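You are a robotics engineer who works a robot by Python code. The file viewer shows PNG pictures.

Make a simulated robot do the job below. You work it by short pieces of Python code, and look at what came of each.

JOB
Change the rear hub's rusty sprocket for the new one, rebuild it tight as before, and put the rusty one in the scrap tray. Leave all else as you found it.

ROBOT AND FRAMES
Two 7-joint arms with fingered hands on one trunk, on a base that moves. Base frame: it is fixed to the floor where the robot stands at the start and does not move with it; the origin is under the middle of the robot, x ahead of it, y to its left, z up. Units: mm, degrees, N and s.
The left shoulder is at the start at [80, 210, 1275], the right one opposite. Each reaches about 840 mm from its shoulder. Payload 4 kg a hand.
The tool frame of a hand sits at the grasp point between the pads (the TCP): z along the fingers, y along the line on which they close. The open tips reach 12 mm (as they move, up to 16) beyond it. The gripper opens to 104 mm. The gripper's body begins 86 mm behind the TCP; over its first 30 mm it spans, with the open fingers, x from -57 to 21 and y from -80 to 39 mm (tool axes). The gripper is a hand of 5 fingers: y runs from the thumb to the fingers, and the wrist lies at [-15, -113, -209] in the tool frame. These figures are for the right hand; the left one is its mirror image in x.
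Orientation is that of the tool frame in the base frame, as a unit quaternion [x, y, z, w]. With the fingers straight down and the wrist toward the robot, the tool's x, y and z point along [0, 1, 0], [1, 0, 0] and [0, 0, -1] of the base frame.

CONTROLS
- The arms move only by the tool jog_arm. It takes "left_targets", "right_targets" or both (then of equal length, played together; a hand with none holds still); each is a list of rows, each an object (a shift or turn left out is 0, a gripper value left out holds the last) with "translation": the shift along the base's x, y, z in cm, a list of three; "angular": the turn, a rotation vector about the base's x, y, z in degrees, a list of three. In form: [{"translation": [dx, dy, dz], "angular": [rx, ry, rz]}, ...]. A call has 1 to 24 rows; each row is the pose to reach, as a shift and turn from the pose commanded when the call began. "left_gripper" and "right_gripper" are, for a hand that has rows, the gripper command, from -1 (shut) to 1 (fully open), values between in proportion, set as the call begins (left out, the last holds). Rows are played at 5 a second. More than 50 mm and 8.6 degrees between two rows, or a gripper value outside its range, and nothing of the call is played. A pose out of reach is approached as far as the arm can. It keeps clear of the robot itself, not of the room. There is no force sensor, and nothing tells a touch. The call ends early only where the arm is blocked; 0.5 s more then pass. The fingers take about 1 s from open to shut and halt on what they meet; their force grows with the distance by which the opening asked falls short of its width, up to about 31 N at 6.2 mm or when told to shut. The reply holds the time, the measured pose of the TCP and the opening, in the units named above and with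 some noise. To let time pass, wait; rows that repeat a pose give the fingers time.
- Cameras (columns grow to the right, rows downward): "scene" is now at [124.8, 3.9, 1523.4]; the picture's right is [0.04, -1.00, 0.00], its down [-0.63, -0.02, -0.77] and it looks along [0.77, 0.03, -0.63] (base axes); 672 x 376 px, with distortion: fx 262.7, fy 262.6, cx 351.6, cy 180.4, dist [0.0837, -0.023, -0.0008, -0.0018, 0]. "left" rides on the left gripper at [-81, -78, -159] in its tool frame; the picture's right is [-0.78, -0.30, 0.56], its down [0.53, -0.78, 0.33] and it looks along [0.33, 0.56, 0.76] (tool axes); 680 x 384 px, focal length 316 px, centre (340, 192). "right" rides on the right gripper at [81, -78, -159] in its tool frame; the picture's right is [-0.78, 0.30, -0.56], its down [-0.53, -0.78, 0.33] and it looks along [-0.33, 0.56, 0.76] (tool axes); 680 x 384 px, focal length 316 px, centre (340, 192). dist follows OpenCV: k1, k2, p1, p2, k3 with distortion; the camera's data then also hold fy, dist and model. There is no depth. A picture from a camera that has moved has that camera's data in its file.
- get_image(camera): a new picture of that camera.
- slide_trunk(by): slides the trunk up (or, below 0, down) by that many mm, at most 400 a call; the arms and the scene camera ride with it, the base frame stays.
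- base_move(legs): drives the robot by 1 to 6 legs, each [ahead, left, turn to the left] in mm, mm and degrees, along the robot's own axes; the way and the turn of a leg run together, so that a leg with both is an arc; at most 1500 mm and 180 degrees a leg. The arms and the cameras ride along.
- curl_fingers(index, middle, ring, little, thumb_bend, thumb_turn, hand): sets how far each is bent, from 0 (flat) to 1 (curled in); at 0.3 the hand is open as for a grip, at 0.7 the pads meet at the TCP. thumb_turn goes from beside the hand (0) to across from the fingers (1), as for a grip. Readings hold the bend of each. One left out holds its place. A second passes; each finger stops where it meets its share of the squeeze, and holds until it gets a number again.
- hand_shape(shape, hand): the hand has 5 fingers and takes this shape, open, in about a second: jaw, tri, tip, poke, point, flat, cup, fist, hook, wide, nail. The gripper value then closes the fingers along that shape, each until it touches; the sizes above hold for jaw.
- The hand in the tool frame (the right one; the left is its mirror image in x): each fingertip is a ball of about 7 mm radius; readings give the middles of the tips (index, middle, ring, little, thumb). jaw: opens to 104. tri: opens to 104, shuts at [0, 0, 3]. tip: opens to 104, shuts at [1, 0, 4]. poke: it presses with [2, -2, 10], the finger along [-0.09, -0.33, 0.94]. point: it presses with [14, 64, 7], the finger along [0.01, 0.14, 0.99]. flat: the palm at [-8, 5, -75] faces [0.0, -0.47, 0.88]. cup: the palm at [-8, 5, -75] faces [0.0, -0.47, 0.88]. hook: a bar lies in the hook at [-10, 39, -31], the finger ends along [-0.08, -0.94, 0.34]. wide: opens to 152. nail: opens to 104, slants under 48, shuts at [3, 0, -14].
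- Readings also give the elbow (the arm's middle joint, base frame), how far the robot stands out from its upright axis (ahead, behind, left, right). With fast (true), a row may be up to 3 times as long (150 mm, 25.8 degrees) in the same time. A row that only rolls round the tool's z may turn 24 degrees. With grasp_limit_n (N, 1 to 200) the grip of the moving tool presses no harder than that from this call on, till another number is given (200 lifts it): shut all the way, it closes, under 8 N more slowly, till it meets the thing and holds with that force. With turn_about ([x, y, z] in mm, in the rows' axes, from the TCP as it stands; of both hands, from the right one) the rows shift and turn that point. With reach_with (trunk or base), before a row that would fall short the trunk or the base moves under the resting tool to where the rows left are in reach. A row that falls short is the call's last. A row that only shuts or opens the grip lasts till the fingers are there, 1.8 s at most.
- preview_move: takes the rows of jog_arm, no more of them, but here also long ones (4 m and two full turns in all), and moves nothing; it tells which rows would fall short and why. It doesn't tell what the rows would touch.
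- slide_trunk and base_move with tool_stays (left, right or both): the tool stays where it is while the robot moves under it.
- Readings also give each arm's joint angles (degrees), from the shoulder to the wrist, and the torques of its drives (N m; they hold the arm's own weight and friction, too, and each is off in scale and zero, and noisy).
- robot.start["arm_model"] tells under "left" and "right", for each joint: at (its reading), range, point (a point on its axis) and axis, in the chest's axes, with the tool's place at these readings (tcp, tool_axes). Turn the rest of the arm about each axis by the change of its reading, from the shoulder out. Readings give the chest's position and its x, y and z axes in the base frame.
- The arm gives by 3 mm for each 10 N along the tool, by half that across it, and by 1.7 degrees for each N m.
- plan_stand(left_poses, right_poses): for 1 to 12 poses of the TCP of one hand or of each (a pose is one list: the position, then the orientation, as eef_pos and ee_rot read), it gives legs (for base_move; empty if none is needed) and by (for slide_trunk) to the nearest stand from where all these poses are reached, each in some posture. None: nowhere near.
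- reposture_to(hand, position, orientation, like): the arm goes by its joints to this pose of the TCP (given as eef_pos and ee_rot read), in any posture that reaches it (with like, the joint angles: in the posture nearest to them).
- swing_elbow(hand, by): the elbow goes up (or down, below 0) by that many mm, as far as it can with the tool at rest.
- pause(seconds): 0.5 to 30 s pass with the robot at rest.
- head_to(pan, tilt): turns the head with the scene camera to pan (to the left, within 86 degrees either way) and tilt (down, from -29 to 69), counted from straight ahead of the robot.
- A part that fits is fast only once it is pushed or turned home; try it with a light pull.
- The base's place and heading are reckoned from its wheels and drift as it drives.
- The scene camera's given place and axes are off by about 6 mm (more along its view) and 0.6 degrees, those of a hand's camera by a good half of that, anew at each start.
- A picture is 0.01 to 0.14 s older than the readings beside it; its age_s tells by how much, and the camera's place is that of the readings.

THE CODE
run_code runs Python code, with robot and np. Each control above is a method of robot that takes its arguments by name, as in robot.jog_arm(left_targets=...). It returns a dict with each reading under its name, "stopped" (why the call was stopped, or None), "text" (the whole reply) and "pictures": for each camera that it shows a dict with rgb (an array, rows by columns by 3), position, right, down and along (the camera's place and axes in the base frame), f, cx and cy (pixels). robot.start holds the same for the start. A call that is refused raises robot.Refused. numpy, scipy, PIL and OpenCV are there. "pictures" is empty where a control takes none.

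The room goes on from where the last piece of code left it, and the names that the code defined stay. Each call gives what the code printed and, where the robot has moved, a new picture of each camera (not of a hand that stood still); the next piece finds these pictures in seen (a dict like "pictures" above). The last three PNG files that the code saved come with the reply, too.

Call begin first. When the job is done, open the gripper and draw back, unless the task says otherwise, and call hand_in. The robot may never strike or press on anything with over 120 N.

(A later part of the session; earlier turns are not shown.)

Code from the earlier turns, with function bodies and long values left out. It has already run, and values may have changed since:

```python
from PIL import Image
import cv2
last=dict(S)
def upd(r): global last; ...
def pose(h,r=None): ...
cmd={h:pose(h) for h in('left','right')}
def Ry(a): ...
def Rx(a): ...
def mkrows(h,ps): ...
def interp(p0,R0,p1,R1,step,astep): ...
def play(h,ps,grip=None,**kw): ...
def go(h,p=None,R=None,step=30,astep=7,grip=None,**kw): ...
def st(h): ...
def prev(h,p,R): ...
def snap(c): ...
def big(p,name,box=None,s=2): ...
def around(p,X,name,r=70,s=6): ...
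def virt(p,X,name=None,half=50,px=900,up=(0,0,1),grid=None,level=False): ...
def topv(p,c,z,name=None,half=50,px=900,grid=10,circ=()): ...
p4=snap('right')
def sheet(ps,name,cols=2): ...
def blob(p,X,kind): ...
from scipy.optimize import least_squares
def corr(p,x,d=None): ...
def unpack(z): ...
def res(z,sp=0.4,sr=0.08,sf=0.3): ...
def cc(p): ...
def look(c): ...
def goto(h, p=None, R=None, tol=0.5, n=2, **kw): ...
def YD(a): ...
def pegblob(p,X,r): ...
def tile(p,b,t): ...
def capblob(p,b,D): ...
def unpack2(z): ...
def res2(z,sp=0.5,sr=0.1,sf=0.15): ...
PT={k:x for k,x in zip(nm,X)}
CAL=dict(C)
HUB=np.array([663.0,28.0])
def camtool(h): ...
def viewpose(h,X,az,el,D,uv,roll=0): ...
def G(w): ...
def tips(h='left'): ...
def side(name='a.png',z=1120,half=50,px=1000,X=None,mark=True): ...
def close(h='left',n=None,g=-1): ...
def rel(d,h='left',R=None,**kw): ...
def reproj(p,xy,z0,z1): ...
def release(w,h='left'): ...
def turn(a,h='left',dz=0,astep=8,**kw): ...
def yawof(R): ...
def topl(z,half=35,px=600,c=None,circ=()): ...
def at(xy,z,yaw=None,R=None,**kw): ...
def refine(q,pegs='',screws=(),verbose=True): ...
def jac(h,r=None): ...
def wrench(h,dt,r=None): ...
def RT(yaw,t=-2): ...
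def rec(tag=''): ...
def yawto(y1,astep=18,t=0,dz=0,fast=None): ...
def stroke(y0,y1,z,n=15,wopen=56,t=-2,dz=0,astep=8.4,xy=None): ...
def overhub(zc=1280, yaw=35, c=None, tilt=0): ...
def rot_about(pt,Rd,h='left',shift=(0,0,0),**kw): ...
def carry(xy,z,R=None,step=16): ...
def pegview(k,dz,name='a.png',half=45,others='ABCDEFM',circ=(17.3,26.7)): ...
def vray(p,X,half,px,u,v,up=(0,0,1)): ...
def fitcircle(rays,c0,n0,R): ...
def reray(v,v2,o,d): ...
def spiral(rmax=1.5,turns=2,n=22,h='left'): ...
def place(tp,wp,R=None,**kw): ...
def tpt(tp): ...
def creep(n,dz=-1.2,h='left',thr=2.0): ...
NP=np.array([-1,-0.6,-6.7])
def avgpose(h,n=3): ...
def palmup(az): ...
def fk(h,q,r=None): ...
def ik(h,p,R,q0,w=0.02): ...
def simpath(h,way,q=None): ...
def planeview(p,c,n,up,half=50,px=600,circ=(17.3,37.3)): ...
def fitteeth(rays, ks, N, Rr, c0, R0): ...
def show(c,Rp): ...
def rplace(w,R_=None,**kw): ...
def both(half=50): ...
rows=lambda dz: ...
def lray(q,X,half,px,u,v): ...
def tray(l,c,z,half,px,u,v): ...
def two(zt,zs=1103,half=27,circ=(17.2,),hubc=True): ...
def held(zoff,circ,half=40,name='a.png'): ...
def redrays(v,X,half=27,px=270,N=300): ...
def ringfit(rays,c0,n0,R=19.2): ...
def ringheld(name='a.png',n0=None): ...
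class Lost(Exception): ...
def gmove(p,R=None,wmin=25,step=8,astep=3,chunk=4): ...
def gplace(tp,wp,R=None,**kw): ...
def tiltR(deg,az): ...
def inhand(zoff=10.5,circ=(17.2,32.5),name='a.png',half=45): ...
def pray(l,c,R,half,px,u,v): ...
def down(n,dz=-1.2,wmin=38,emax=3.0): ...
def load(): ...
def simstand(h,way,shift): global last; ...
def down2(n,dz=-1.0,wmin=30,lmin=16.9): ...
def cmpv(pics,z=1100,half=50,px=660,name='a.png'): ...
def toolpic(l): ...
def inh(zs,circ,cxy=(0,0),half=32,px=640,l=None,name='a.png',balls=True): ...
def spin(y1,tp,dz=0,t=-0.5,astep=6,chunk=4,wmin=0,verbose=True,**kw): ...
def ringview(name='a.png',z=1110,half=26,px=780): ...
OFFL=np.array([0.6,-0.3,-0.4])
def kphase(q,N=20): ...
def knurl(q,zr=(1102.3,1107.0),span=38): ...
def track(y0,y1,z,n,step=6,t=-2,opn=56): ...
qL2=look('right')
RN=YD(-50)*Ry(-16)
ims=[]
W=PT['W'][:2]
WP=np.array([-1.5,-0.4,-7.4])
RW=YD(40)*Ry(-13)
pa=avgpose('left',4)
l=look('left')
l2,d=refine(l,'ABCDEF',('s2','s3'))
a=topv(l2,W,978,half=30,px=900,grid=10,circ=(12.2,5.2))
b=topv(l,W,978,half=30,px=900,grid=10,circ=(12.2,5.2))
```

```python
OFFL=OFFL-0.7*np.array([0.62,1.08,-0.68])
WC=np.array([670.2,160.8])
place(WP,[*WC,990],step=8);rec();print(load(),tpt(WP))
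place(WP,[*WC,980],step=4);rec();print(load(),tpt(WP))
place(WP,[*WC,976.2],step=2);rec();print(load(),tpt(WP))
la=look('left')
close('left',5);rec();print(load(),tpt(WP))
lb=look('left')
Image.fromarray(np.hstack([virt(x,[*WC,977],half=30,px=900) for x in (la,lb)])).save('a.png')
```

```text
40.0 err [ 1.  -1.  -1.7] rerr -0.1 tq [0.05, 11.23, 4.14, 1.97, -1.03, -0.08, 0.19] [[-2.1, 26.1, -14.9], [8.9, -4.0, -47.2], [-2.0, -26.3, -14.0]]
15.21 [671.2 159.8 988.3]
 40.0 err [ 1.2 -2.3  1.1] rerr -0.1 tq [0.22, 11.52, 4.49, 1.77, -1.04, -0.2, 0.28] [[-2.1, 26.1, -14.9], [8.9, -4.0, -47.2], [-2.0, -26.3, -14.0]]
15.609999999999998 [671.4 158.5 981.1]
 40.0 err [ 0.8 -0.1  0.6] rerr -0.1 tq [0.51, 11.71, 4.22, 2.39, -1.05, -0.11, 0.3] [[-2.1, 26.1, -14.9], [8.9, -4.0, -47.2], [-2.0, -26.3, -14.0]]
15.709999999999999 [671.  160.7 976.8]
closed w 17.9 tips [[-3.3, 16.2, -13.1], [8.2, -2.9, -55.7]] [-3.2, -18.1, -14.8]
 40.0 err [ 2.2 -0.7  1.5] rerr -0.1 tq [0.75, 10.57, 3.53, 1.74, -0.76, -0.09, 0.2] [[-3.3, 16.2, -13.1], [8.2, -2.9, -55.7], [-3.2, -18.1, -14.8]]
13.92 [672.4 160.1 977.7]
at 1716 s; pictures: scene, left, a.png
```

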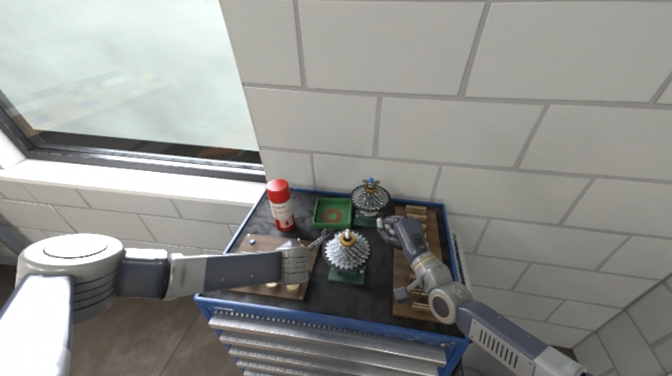

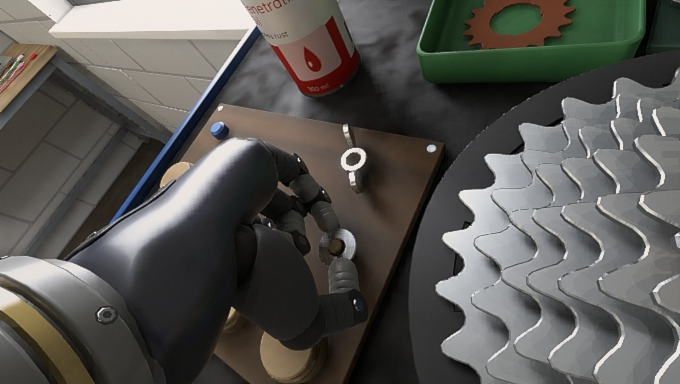

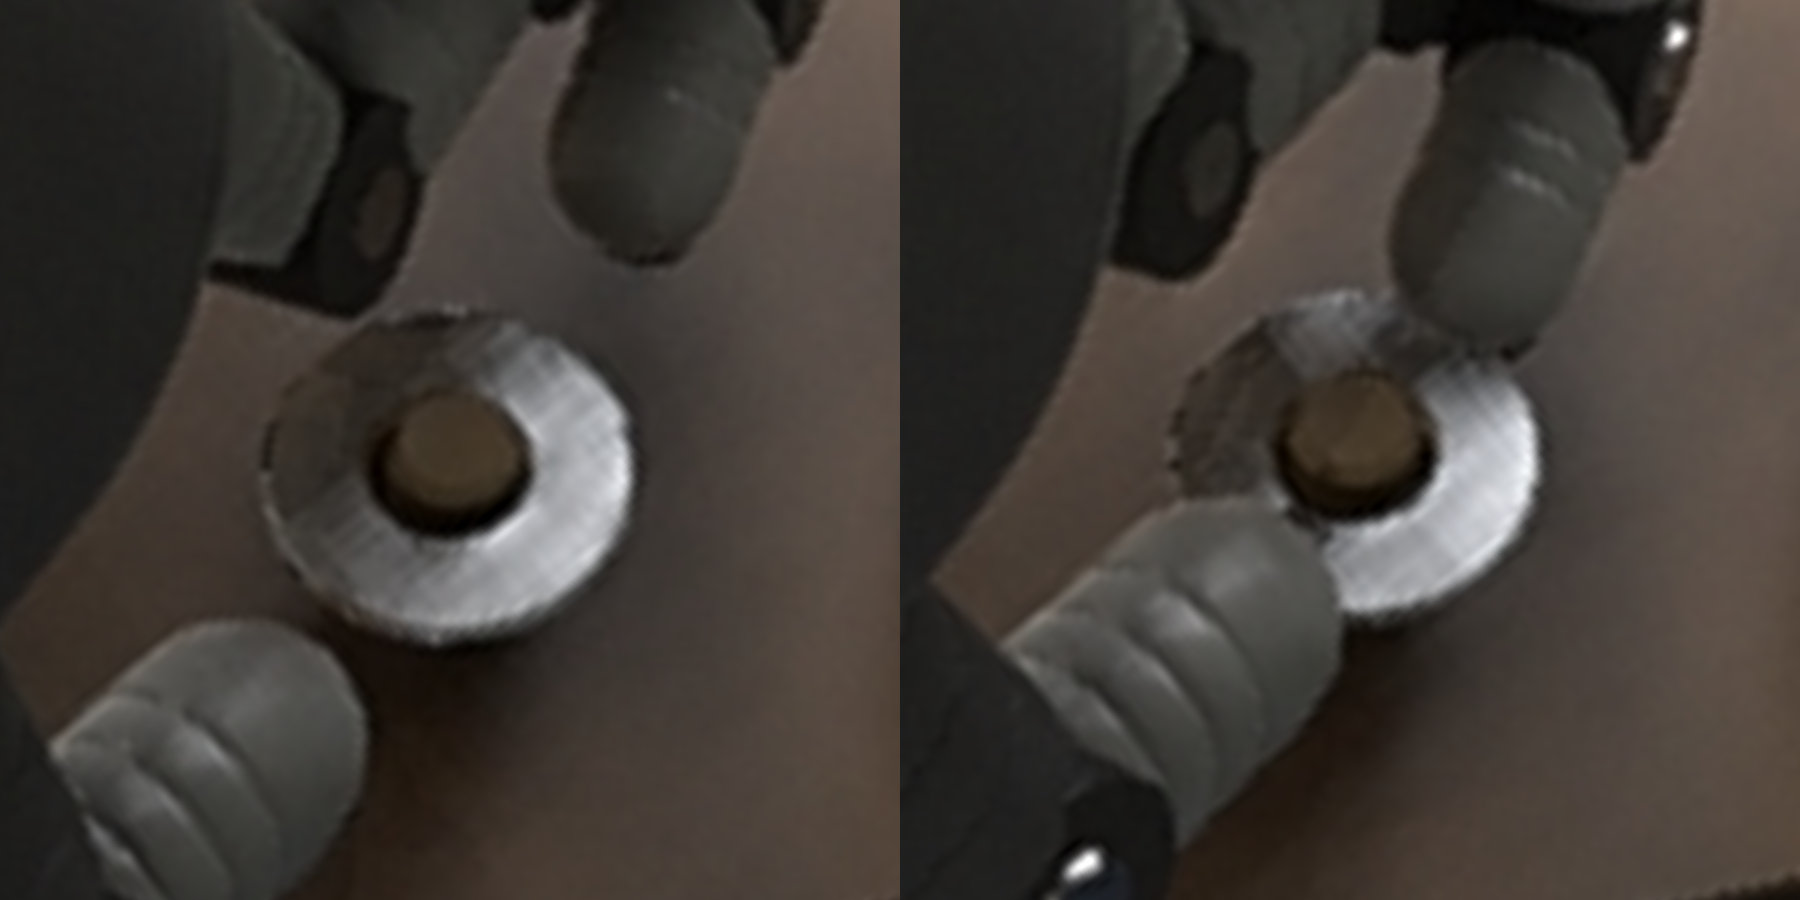

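```python
for i in range(5):
    rel([0,0,2]);rec();print('  ',last['left_width'],load())
p0,R0=cmd['left']
play('left',[(p0+[0,0,3*(i%2)],R0) for i in range(1,9)]);upd(robot.pause(seconds=2));rec();print(last['left_width'])
lc=look('left');c=tpt(WP)
Image.fromarray(np.hstack([virt(lc,c,half=30,px=900),topv(lc,c[:2],c[2]+1,half=30,px=900,circ=(5.5,12.2))])).save('a.png')
```

```text
40.0 err [0.2 0.4 0.6] rerr -0.1 tq [0.41, 11.46, 4.52, 2.52, -1.02, -0.2, 0.25] [[-2.9, 14.8, -12.9], [8.2, -2.9, -55.7], [-2.3, -18.0, -15.9]]
   17.3 15.58
 40.0 err [1.  0.3 0.4] rerr 0.0 tq [0.23, 11.77, 4.45, 2.24, -0.88, -0.23, 0.23] [[-3.5, 14.8, -14.7], [7.4, -3.4, -53.9], [-2.0, -19.0, -15.5]]
   18.8 15.759999999999998
 40.0 err [ 0.7 -0.3  2.8] rerr 0.1 tq [-0.25, 11.95, 4.31, 1.89, -0.87, -0.2, 0.2] [[-3.5, 14.8, -14.7], [7.4, -3.4, -53.9], [-2.0, -19.0, -15.5]]
   18.8 15.859999999999998
 40.0 err [ 0.5 -0.5  0.7] rerr -0.0 tq [0.44, 12.21, 4.61, 2.36, -0.84, -0.26, 0.2] [[-3.5, 14.8, -14.7], [7.4, -3.4, -53.9], [-2.0, -19.0, -15.5]]
   18.8 16.3
 40.0 err [ 0.7  1.2 -0.2] rerr -0.0 tq [0.38, 11.98, 4.5, 2.48, -0.86, -0.25, 0.2] [[-3.5, 14.8, -14.7], [7.4, -3.4, -53.9], [-2.0, -19.0, -15.5]]
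   18.8 15.98
 40.0 err [ 1.8 -2.  -0.6] rerr -0.0 tq [0.55, 11.78, 4.14, 2.16, -0.94, -0.14, 0.23] [[-3.5, 14.8, -14.7], [7.4, -3.4, -53.9], [-2.0, -19.0, -15.5]]
18.8
at 1723 s; pictures: scene, left, a.png
```

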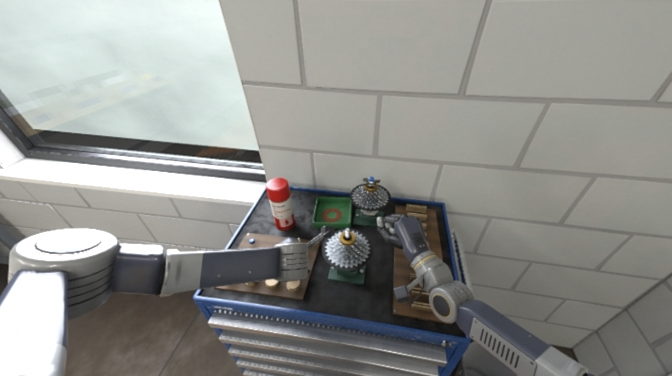

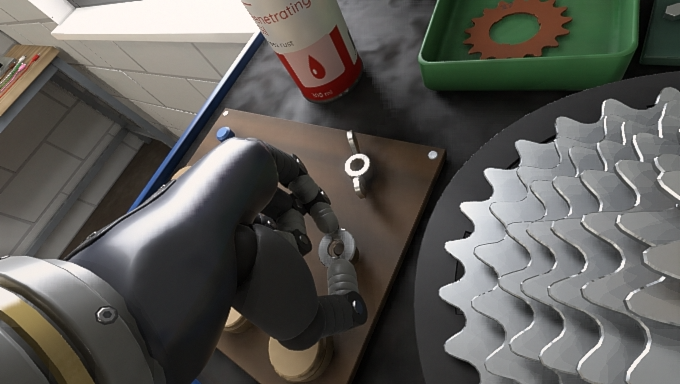

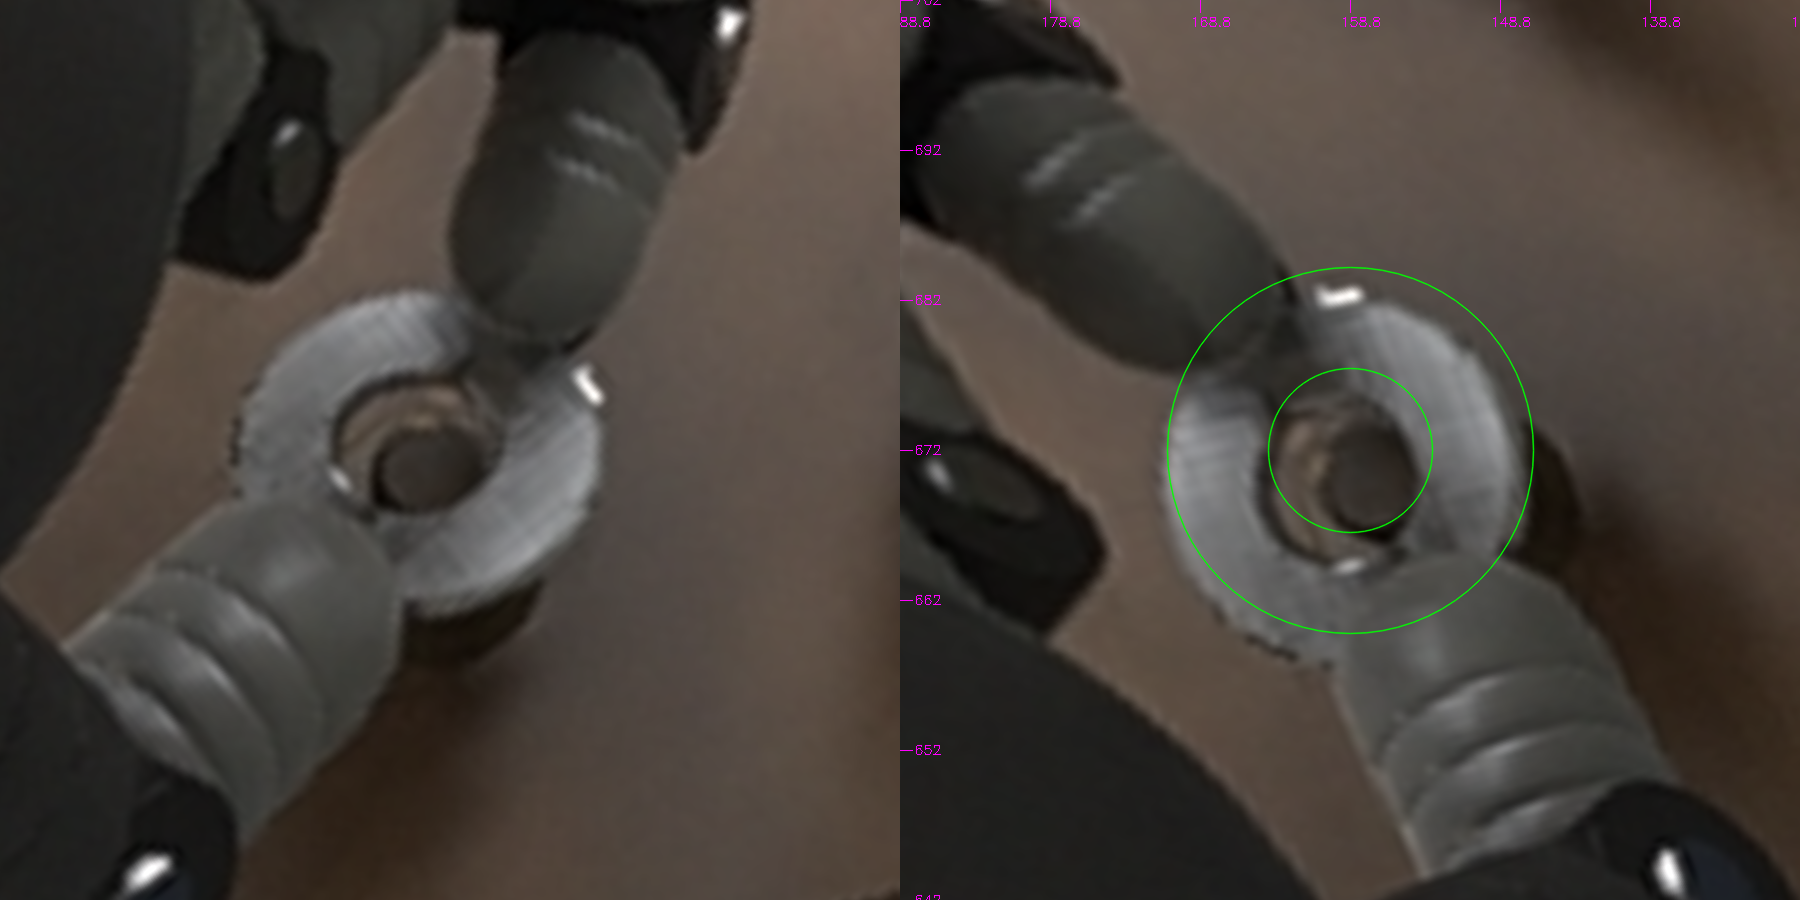

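```python
try:
    gplace(WP,[*WC,1175],wmin=13,step=10)
    gplace(WP,[668,110,1175],wmin=13,step=10)
    print(last['left_joint angles'])
    for y in (20,0,-20):
        gplace(WP,[668,110,1175],YD(y)*Ry(-13),wmin=13,astep=5);print(last['left_joint angles'],last['left_width'])
except Lost as e: print('LOST',e)
simpath('left',[([*HUB,1165],YD(-20)*Ry(-13)),([*HUB,1165],YD(-35)*Ry(-13)),([*HUB,1165],YD(-50)*Ry(-13)),([*HUB,1110],YD(-50)*Ry(-13))])
```

```text
[26.1, 95.1, -98.7, 95.2, 55.1, -84.0, 118.0]
[34.3, 94.9, -98.3, 98.8, 54.9, -68.9, 98.7] 18.6
[40.8, 94.0, -98.2, 97.0, 63.5, -53.0, 72.0] 17.5
LOST width 0.0
[ 663.   28. 1165.] err 0.0 [ 31.  92. -97.  89.  75. -47.  50.] elbow [ 435.  387. 1405.] wrist [ 577.  125. 1365.]
[ 663.   28. 1165.] err 0.0 [ 31.  87. -92.  82.  88. -49.  20.] elbow [ 433.  390. 1376.] wrist [ 605.  144. 1365.]
[ 663.   28. 1165.] err 0.0 [ 29.  83. -86.  74.  99. -56.  -6.] elbow [ 438.  379. 1354.] wrist [ 637.  155. 1365.]
[ 663.   28. 1110.] err 0.0 [ 29.  77. -90.  72.  96. -51.  -9.] elbow [ 434.  376. 1325.] wrist [ 637.  155. 1310.]
at 1737 s; pictures: scene, left
```

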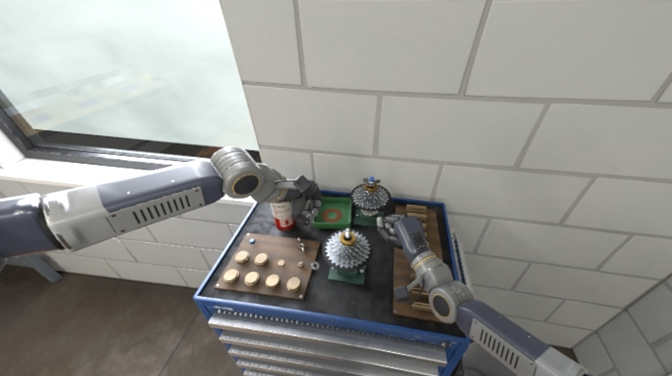

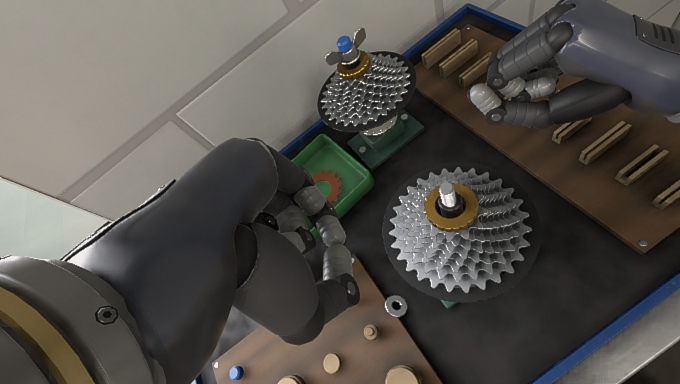

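```python
w1=look('left')
print([n for n in ('tri','triang','ray','hit','blob','onplane') if n in globals()])
release(40)
gx=np.array([672,120.])
place(WP,[*gx,1175],YD(20)*Ry(0),astep=7);place(WP,[680,140,1060],YD(20),step=20)
w2=look('left');st('left')
ims=[topv(x,[672,125],955,half=45,px=900,grid=10,circ=()) for x in (w1,w2)]
Image.fromarray(np.hstack(ims)).save('a.png');print(w1['position'],w2['position'])
```

```text
['tri', 'ray', 'blob']
left t 1742.2 pos [ 681.4  140.4 1052.4] err [ 1.4 -0.1 -0.3] rot err [-0.2 -0.  -0. ] w 40.2 q [26.0, 87.9, -114.7, 86.4, 48.3, -65.0, 98.8]
[ 577.19   94.71 1343.64] [ 632.22   35.04 1213.53]
at 1742 s; pictures: scene, left, a.png
```

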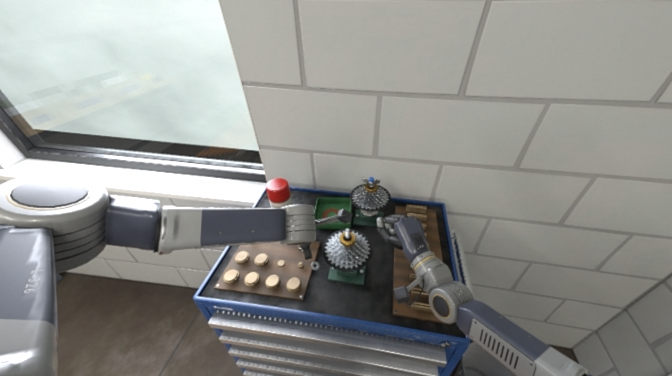

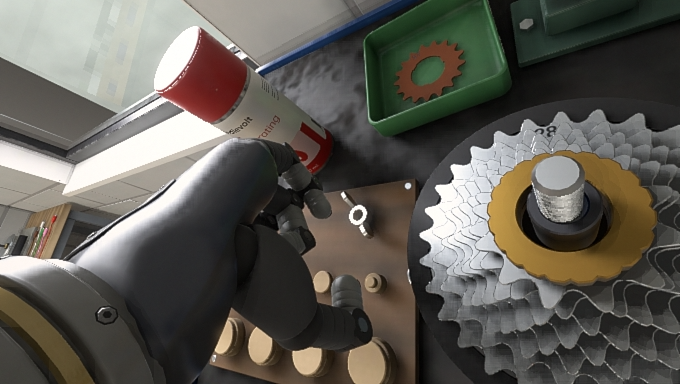

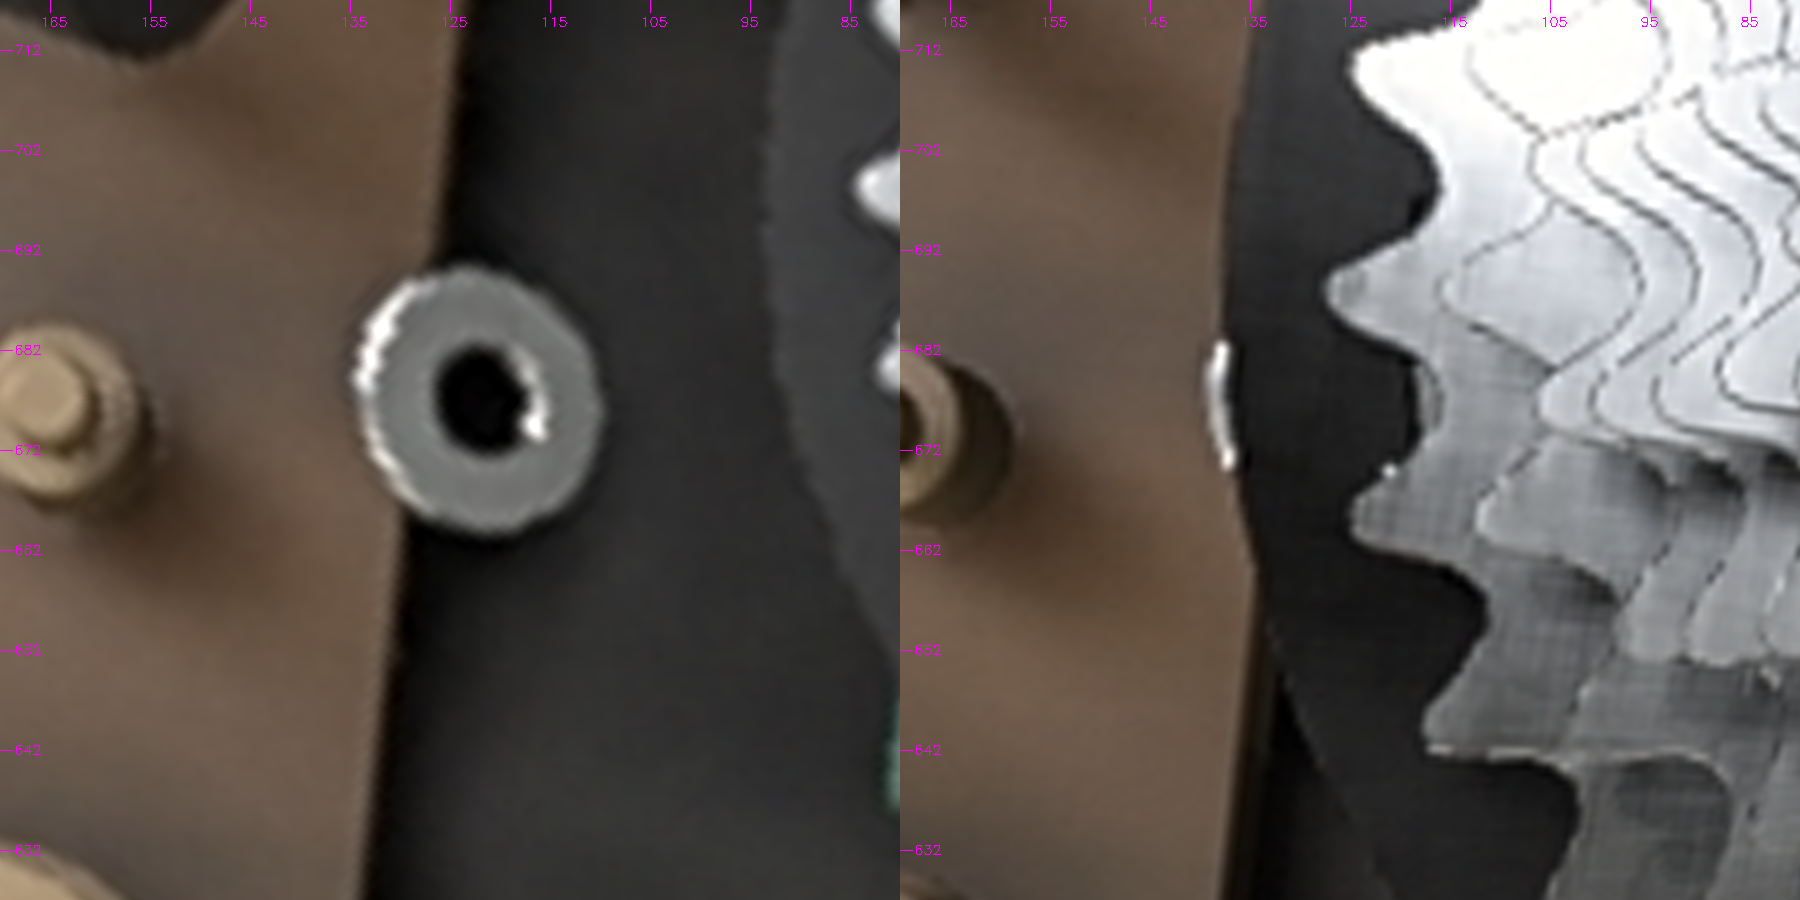

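```python
at([680,165],1078,R=YD(-15),step=20);upd(robot.pause(seconds=0.5));w3=look('left');st('left')
at([700,205],1078,R=YD(55),step=20);upd(robot.pause(seconds=0.5));w4=look('left');st('left')
w3r,_=refine(w3,'ABCDEF',('s2','s3'));w4r,_=refine(w4,'ABCDEF',('s2','s3'))
Image.fromarray(np.hstack([topv(x,[675,122],962,half=30,px=900,grid=10,circ=()) for x in (w3r,w4r)])).save('a.png');print(w3r['position'],w4r['position'])
```

```text
left t 1744.3 pos [ 680.4  165.8 1077.7] err [ 0.2  1.9 -0.4] rot err [ 0.   0.2 -0.1] w 40.2 q [38.8, 96.6, -118.4, 89.9, 62.7, -34.5, 56.8]
left t 1747.3 pos [ 699.8  204.5 1078.6] err [-0.4  0.6  0.5] rot err [-0.1  0.1  0.1] w 40.2 q [22.8, 89.6, -111.3, 74.4, 59.8, -82.6, 114.7]
refine ['B', 'F', 's2', 's3'] [-0.15  0.42  1.19  0.04  0.02  0.31] rms 0.58
refine ['A', 'B', 'E', 's3'] [-0.05  0.12  0.75  0.23 -0.05  0.4 ] rms 3.11
[ 580.1   104.27 1240.63] [ 722.63   89.45 1239.38]
at 1747 s; pictures: scene, left, a.png
```

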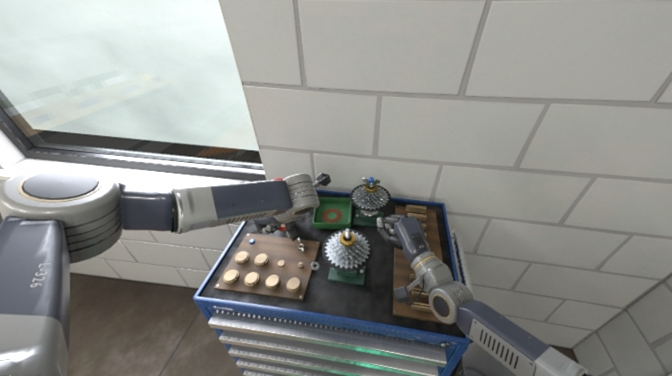

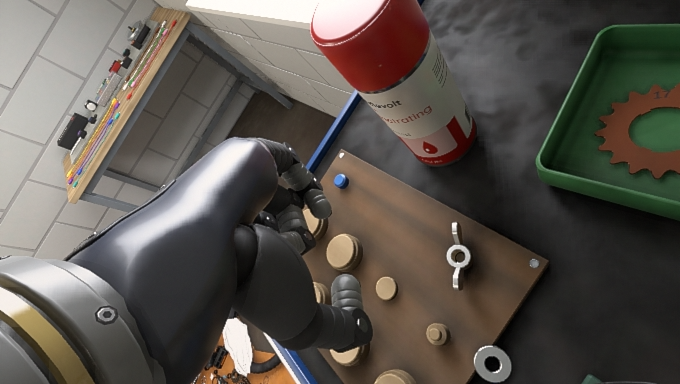

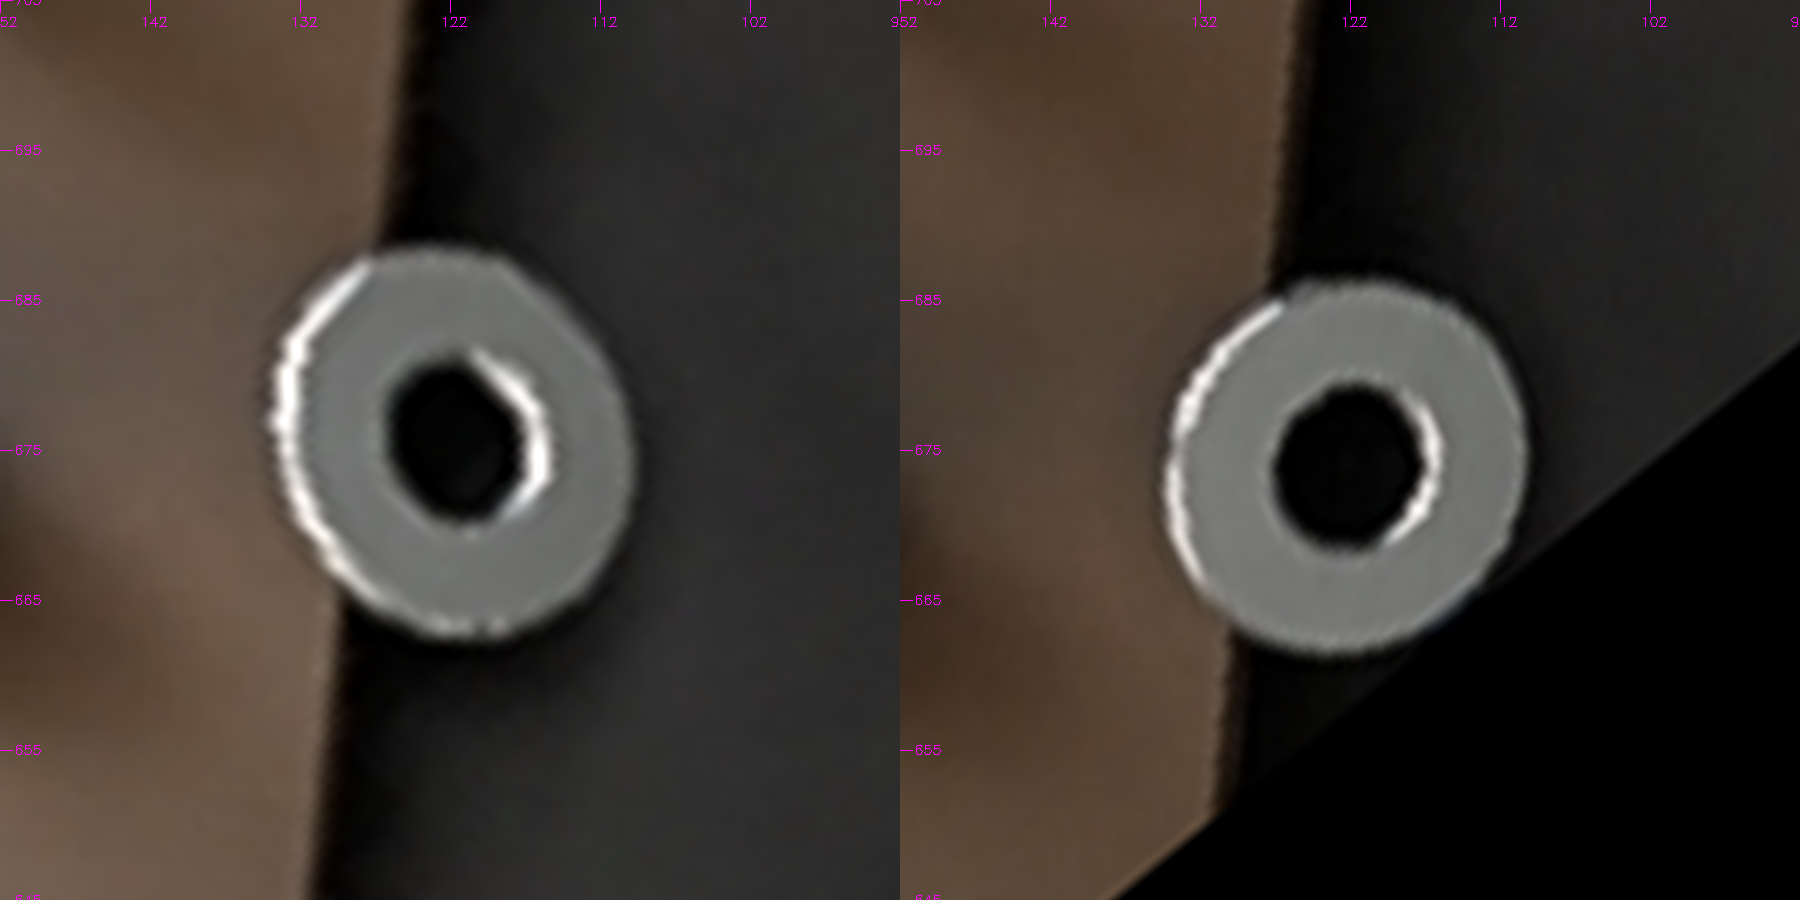

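```python
def wcontour(l,c,z,half=20,px=400):
    im=topv(l,c,z,half=half,px=px,grid=None,circ=()) if False else planeview(l,[c[0],c[1],z],[0,0,1],[1,0,0],half=half,px=px,circ=())
    im=im.astype(float);b=im[...,2];m=(b>80)&(im[...,0]-b<28)
    m[:28]=0;m[:,:36]=0
    m=cv2.morphologyEx(m.astype(np.uint8),cv2.MORPH_CLOSE,np.ones((5,5)))
    cs,_=cv2.findContours(m,cv2.RETR_EXTERNAL,cv2.CHAIN_APPROX_NONE);cn=max(cs,key=cv2.contourArea)[:,0][::12]
    s=px/2/half;P=np.c_[c[0]-(cn[:,1]+.5-px/2)/s,c[1]-(cn[:,0]+.5-px/2)/s,np.full(len(cn),z)]
    return P
def wfit(ls,c,z,x0=None):
    obs=[(l['position'],wcontour(l,c,z)) for l in ls]
    def rs(x):
        n=np.array([x[3],x[4],1.]);n/=np.linalg.norm(n);out=[]
        for o,P in obs:
            d=P-o;e=[]
            for h_ in (-1,1):
                cc_=x[:3]+h_*n;t=((cc_-o)@n)/(d@n);e.append(np.linalg.norm(o+d*t[:,None]-cc_,axis=1)-x[5])
            out.append(np.minimum(*e))
        return np.r_[np.concatenate(out),(x[5]-12.3)*3]
    s=least_squares(rs,[c[0],c[1],z,0,-0.3,12.3] if x0 is None else x0,loss='soft_l1',f_scale=.3);x=s.x
    print('centre',x[:3].round(1),'tilt %.1f az of normal %.0f r %.2f rms %.2f'%(np.degrees(np.arctan(np.hypot(x[3],x[4]))),np.degrees(np.arctan2(x[4],x[3])),x[5],np.sqrt((s.fun**2).mean())));return x
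xw=wfit([w3r,w4r],[675,122],963);xw2=wfit([w3,w4],[675,122],963);xw3=wfit([w1,w3,w4],[675,122],963)
```

```text
centre [674.4 121.8 965.1] tilt 24.2 az of normal -98 r 12.15 rms 0.23
centre [674.5 120.8 964.7] tilt 24.1 az of normal -98 r 12.12 rms 0.26
centre [674.5 121.1 964.6] tilt 23.1 az of normal -99 r 12.14 rms 0.46
at 1747 s; pictures: none, as the robot has not moved
```

```python
at([690,190],1180,R=YD(40),step=25);at(HUB,1180,step=25);at(HUB,1152,step=10)
release(19)
def nailview(zc=1160,half=24,px=648):
    q=look('right');X=np.array([*HUB,zc]);im=virt(q,X,half=half,px=px,grid=5,level=True);s_=px/2/half
    o=q['position'];a=X-o;a[2]=0;Dd=np.linalg.norm(a);a/=Dd;r_=np.cross(a,[0,0,1])
    for t,rr in [(x,7) for x in tips()[[0,4]]]+[(pose('left')[0],0.4)]:
        k=Dd/((t-o)@a);s=(t-o)*k+o-X;cv2.circle(im,(int(px/2+s@r_*s_),int(px/2-s[2]*s_)),int(rr*k*s_),(0,255,0),1,cv2.LINE_AA)
    return (255*(im/255.)**0.65).astype(np.uint8)
ims=[nailview()];print(last['left_fingertips'],last['left_width'])
for y in (5,-50):
    at(HUB,1152,R=YD(y),astep=8);ims.append(nailview())
Image.fromarray(np.hstack(ims)).save('a.png');st('left')
```

```text
[[-2.7, 16.5, -13.4], [7.8, -4.5, -46.7], [24.6, -7.3, -55.0], [35.1, -7.7, -62.1], [-2.6, -16.9, -14.3]] 19.0
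left t 1758.0 pos [ 663.1   26.5 1152.3] err [-0.1 -0.4  0.2] rot err [-0.2  0.2 -0.1] w 19.0 q [28.5, 93.3, -99.3, 83.3, 90.9, -44.2, 5.8]
at 1758 s; pictures: scene, left, a.png
```

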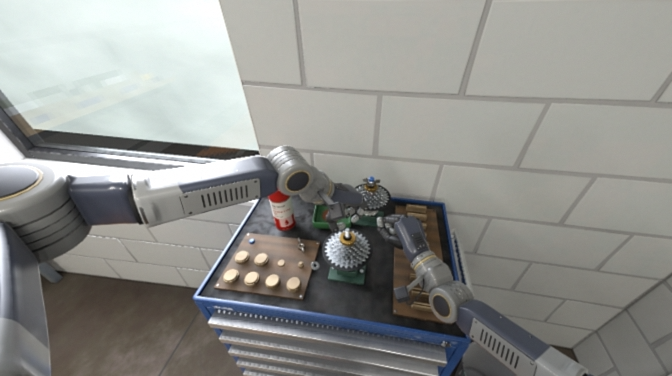

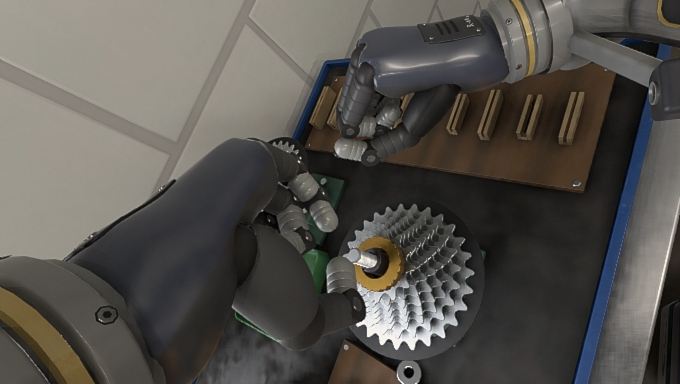

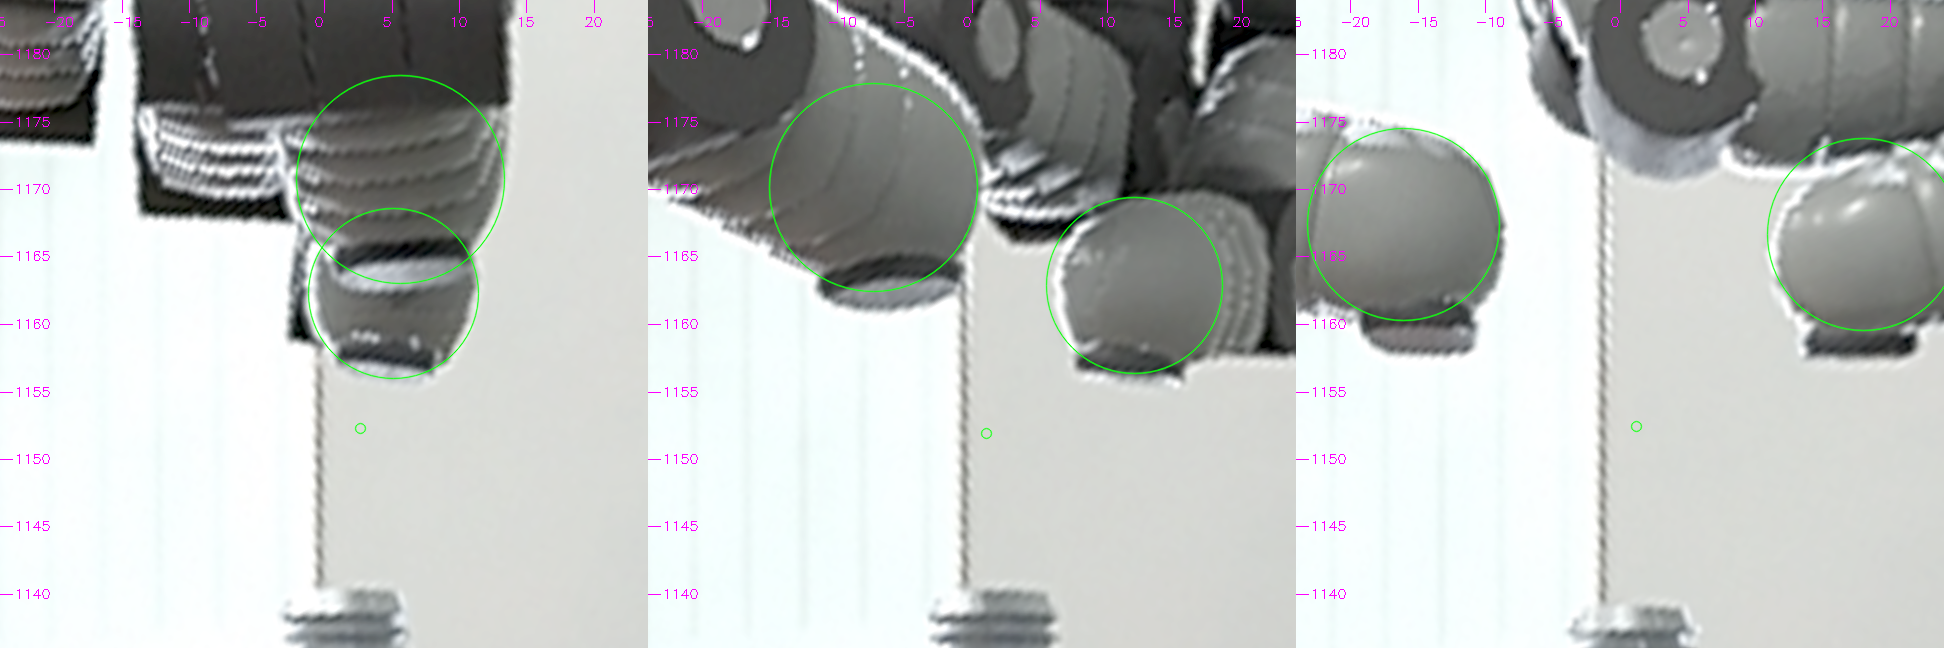

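```python
def tl(l):
    t,Mx=camtool('left');q=dict(l);q.update(position=np.array(t),right=Mx[:,0],down=Mx[:,1],along=Mx[:,2],f=l['f']/(1+CAL['left'][6]/100));return cc(q)
def wview(l,c=(-2.7,-1.5),z=-9.5,tipsxy=None,half=24,px=648):
    l=tl(l);im=planeview(l,[c[0],c[1],z],[0,0,-1],[0,1,0],half=half,px=px,circ=(5.5,12.2));im=(255*(im/255.)**0.6).astype(np.uint8).copy();s=px/2/half
    if tipsxy is not None:
        for t in np.array(tipsxy,float):
            o=l['position'];k=(z-o[2])/(t[2]-o[2]);c_=o+(t-o)*k
            cv2.circle(im,(int(px/2-(c_[0]-c[0])*s),int(px/2-(c_[1]-c[1])*s)),int(7*k*s),(255,255,0),1,cv2.LINE_AA)
    return im
lnow=look('left');f=np.array(last['left_fingertips'])[[0,4]]
Image.fromarray(np.hstack([wview(lb,tipsxy=[[-3.3,16.2,-13.1],[-3.2,-18.1,-14.8]]),wview(lc,tipsxy=[[-3.5,14.8,-14.7],[-2.0,-19.0,-15.5]]),wview(lnow,tipsxy=f)])).save('a.png')
```

```text
at 1758 s; pictures: a.png
```

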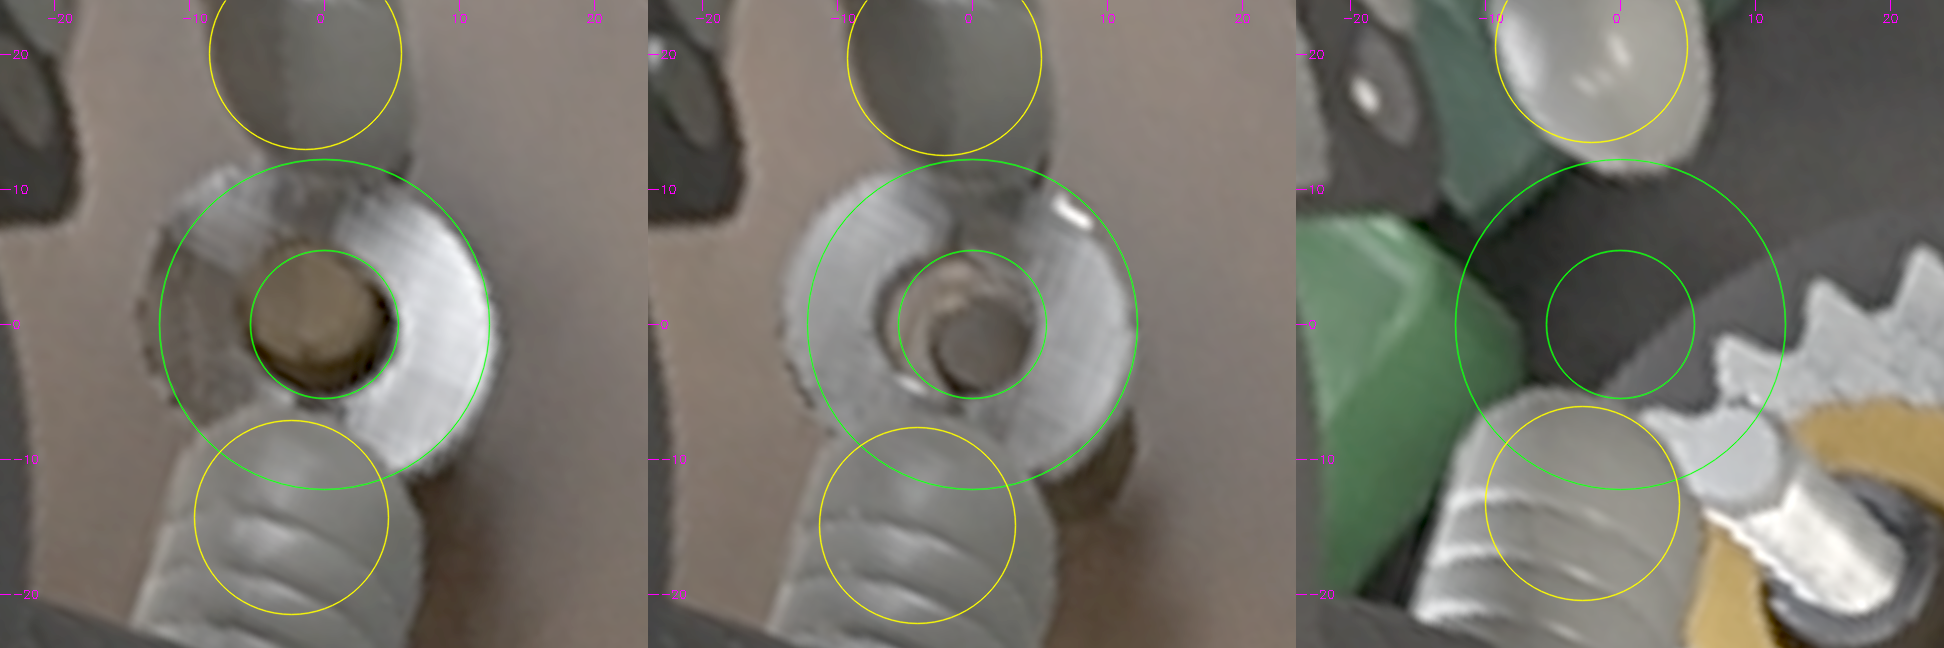

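```python
release(36)
WP=np.array([-2.7,-1.0,-8.5]);WC3=np.array([674.5,121.2,964.8])
RA=YD(-8)*Ry(-7)
at(HUB,1185,step=15);place(WP,[676,150,1185],RA,step=25,astep=8)
place(WP,[676,150,1010],step=25)
pa=avgpose('left',5);e=pa-cmd['left'][0]+OFFL;print('off',e);OFFL=OFFL-0.8*e
place(WP,[*WC3[:2],1000],step=8);rec();print(load())
place(WP,[*WC3[:2],978],step=6);rec();print(load());st('left')
l=look('left');lr,d=refine(l,'F',('s2','s3'))
Image.fromarray(np.hstack([topv(l,WC3[:2],965.5,half=30,px=900,grid=10,circ=(12.2,)),virt(look('right'),[665,100,1040],half=110,px=900,grid=20,level=True)])).save('a.png')
```

```text
off [-0.72  0.71 -0.17]
 -8.0 err [ 1.1 -1.7 -1.1] rerr -0.0 tq [-0.21, 12.08, 5.46, 1.83, -0.7, 0.4, 0.25] [[-2.1, 25.3, -14.2], [7.8, -4.5, -46.7], [-2.1, -24.7, -15.0]]
18.34
 -8.0 err [ 0.3 -1.6  0.9] rerr -0.0 tq [0.43, 11.54, 5.44, 2.57, -0.72, 0.39, 0.29] [[-2.1, 25.3, -14.2], [7.8, -4.5, -46.7], [-2.1, -24.7, -15.0]]
17.76
left t 1769.4 pos [676.  121.1 970.1] err [-0.5  0.   0.7] rot err [-0.1 -0.1 -0. ] w 35.9 q [35.5, 72.9, -115.9, 79.5, 39.5, -35.2, 70.9]
Traceback (most recent call last):
  File "code229", line 9, in <module>
    l=look('left');lr,d=refine(l,'F',('s2','s3'))
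                        ~~~~~~^^^^^^^^^^^^^^^^^^^
  File "code35", line 15, in refine
    s=least_squares(rs,np.zeros(6),loss='soft_l1')
  File "code35", line 14, in rs
    return np.r_[np.concatenate([(proj(qq,PT[k])[0]-b)/s for k,b,s in ob]),d/[2,2,2,.25,.25,.25]]
                 ~~~~~~~~~~~~~~^^^^^^^^^^^^^^^^^^^^^^^^^^^^^^^^^^^^^^^^^^^
ValueError: need at least one array to concatenate
at 1769 s; pictures: scene, left
```

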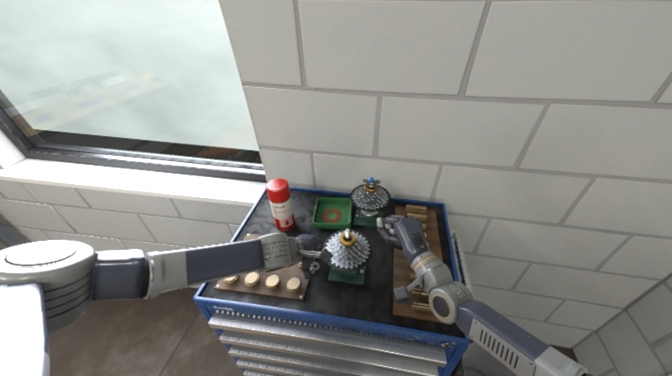

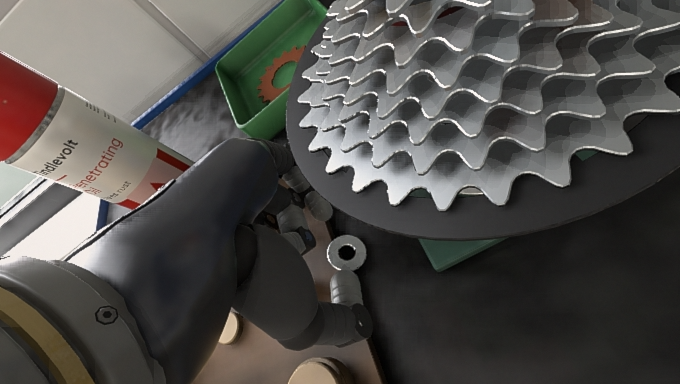

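```python
x=wfit([l],[675,121],965,x0=[674.5,121,964.8,-0.06,-0.44,12.2])
place(WP,[*WC3[:2],969],step=3);rec();print(load())
place(WP,WC3,step=2);rec();print(load(),tpt(WP))
l=look('left');f=np.array(last['left_fingertips'])[[0,4]]
Image.fromarray(np.hstack([wview(l,c=(-2.7,-1),z=-9.5,tipsxy=f,half=32,px=900),topv(l,WC3[:2],965.5,half=30,px=900,grid=10,circ=(12.2,))])).save('a.png')
```

```text
centre [673.1 119.9 967.3] tilt 27.6 az of normal -74 r 12.20 rms 0.96
 -8.0 err [-0.4 -2.2 -0.4] rerr -0.0 tq [0.56, 11.22, 4.6, 2.43, -0.66, 0.57, 0.17] [[-2.1, 25.3, -14.2], [7.8, -4.5, -46.7], [-2.1, -24.7, -15.0]]
16.96
 -8.0 err [ 0.9 -1.5  1.7] rerr -0.0 tq [0.3, 12.25, 4.52, 1.95, -0.52, 0.17, 0.15] [[-2.1, 25.3, -14.2], [7.8, -4.5, -46.7], [-2.1, -24.7, -15.0]]
17.11 [675.4 119.7 966.5]
at 1771 s; pictures: scene, left, a.png
```

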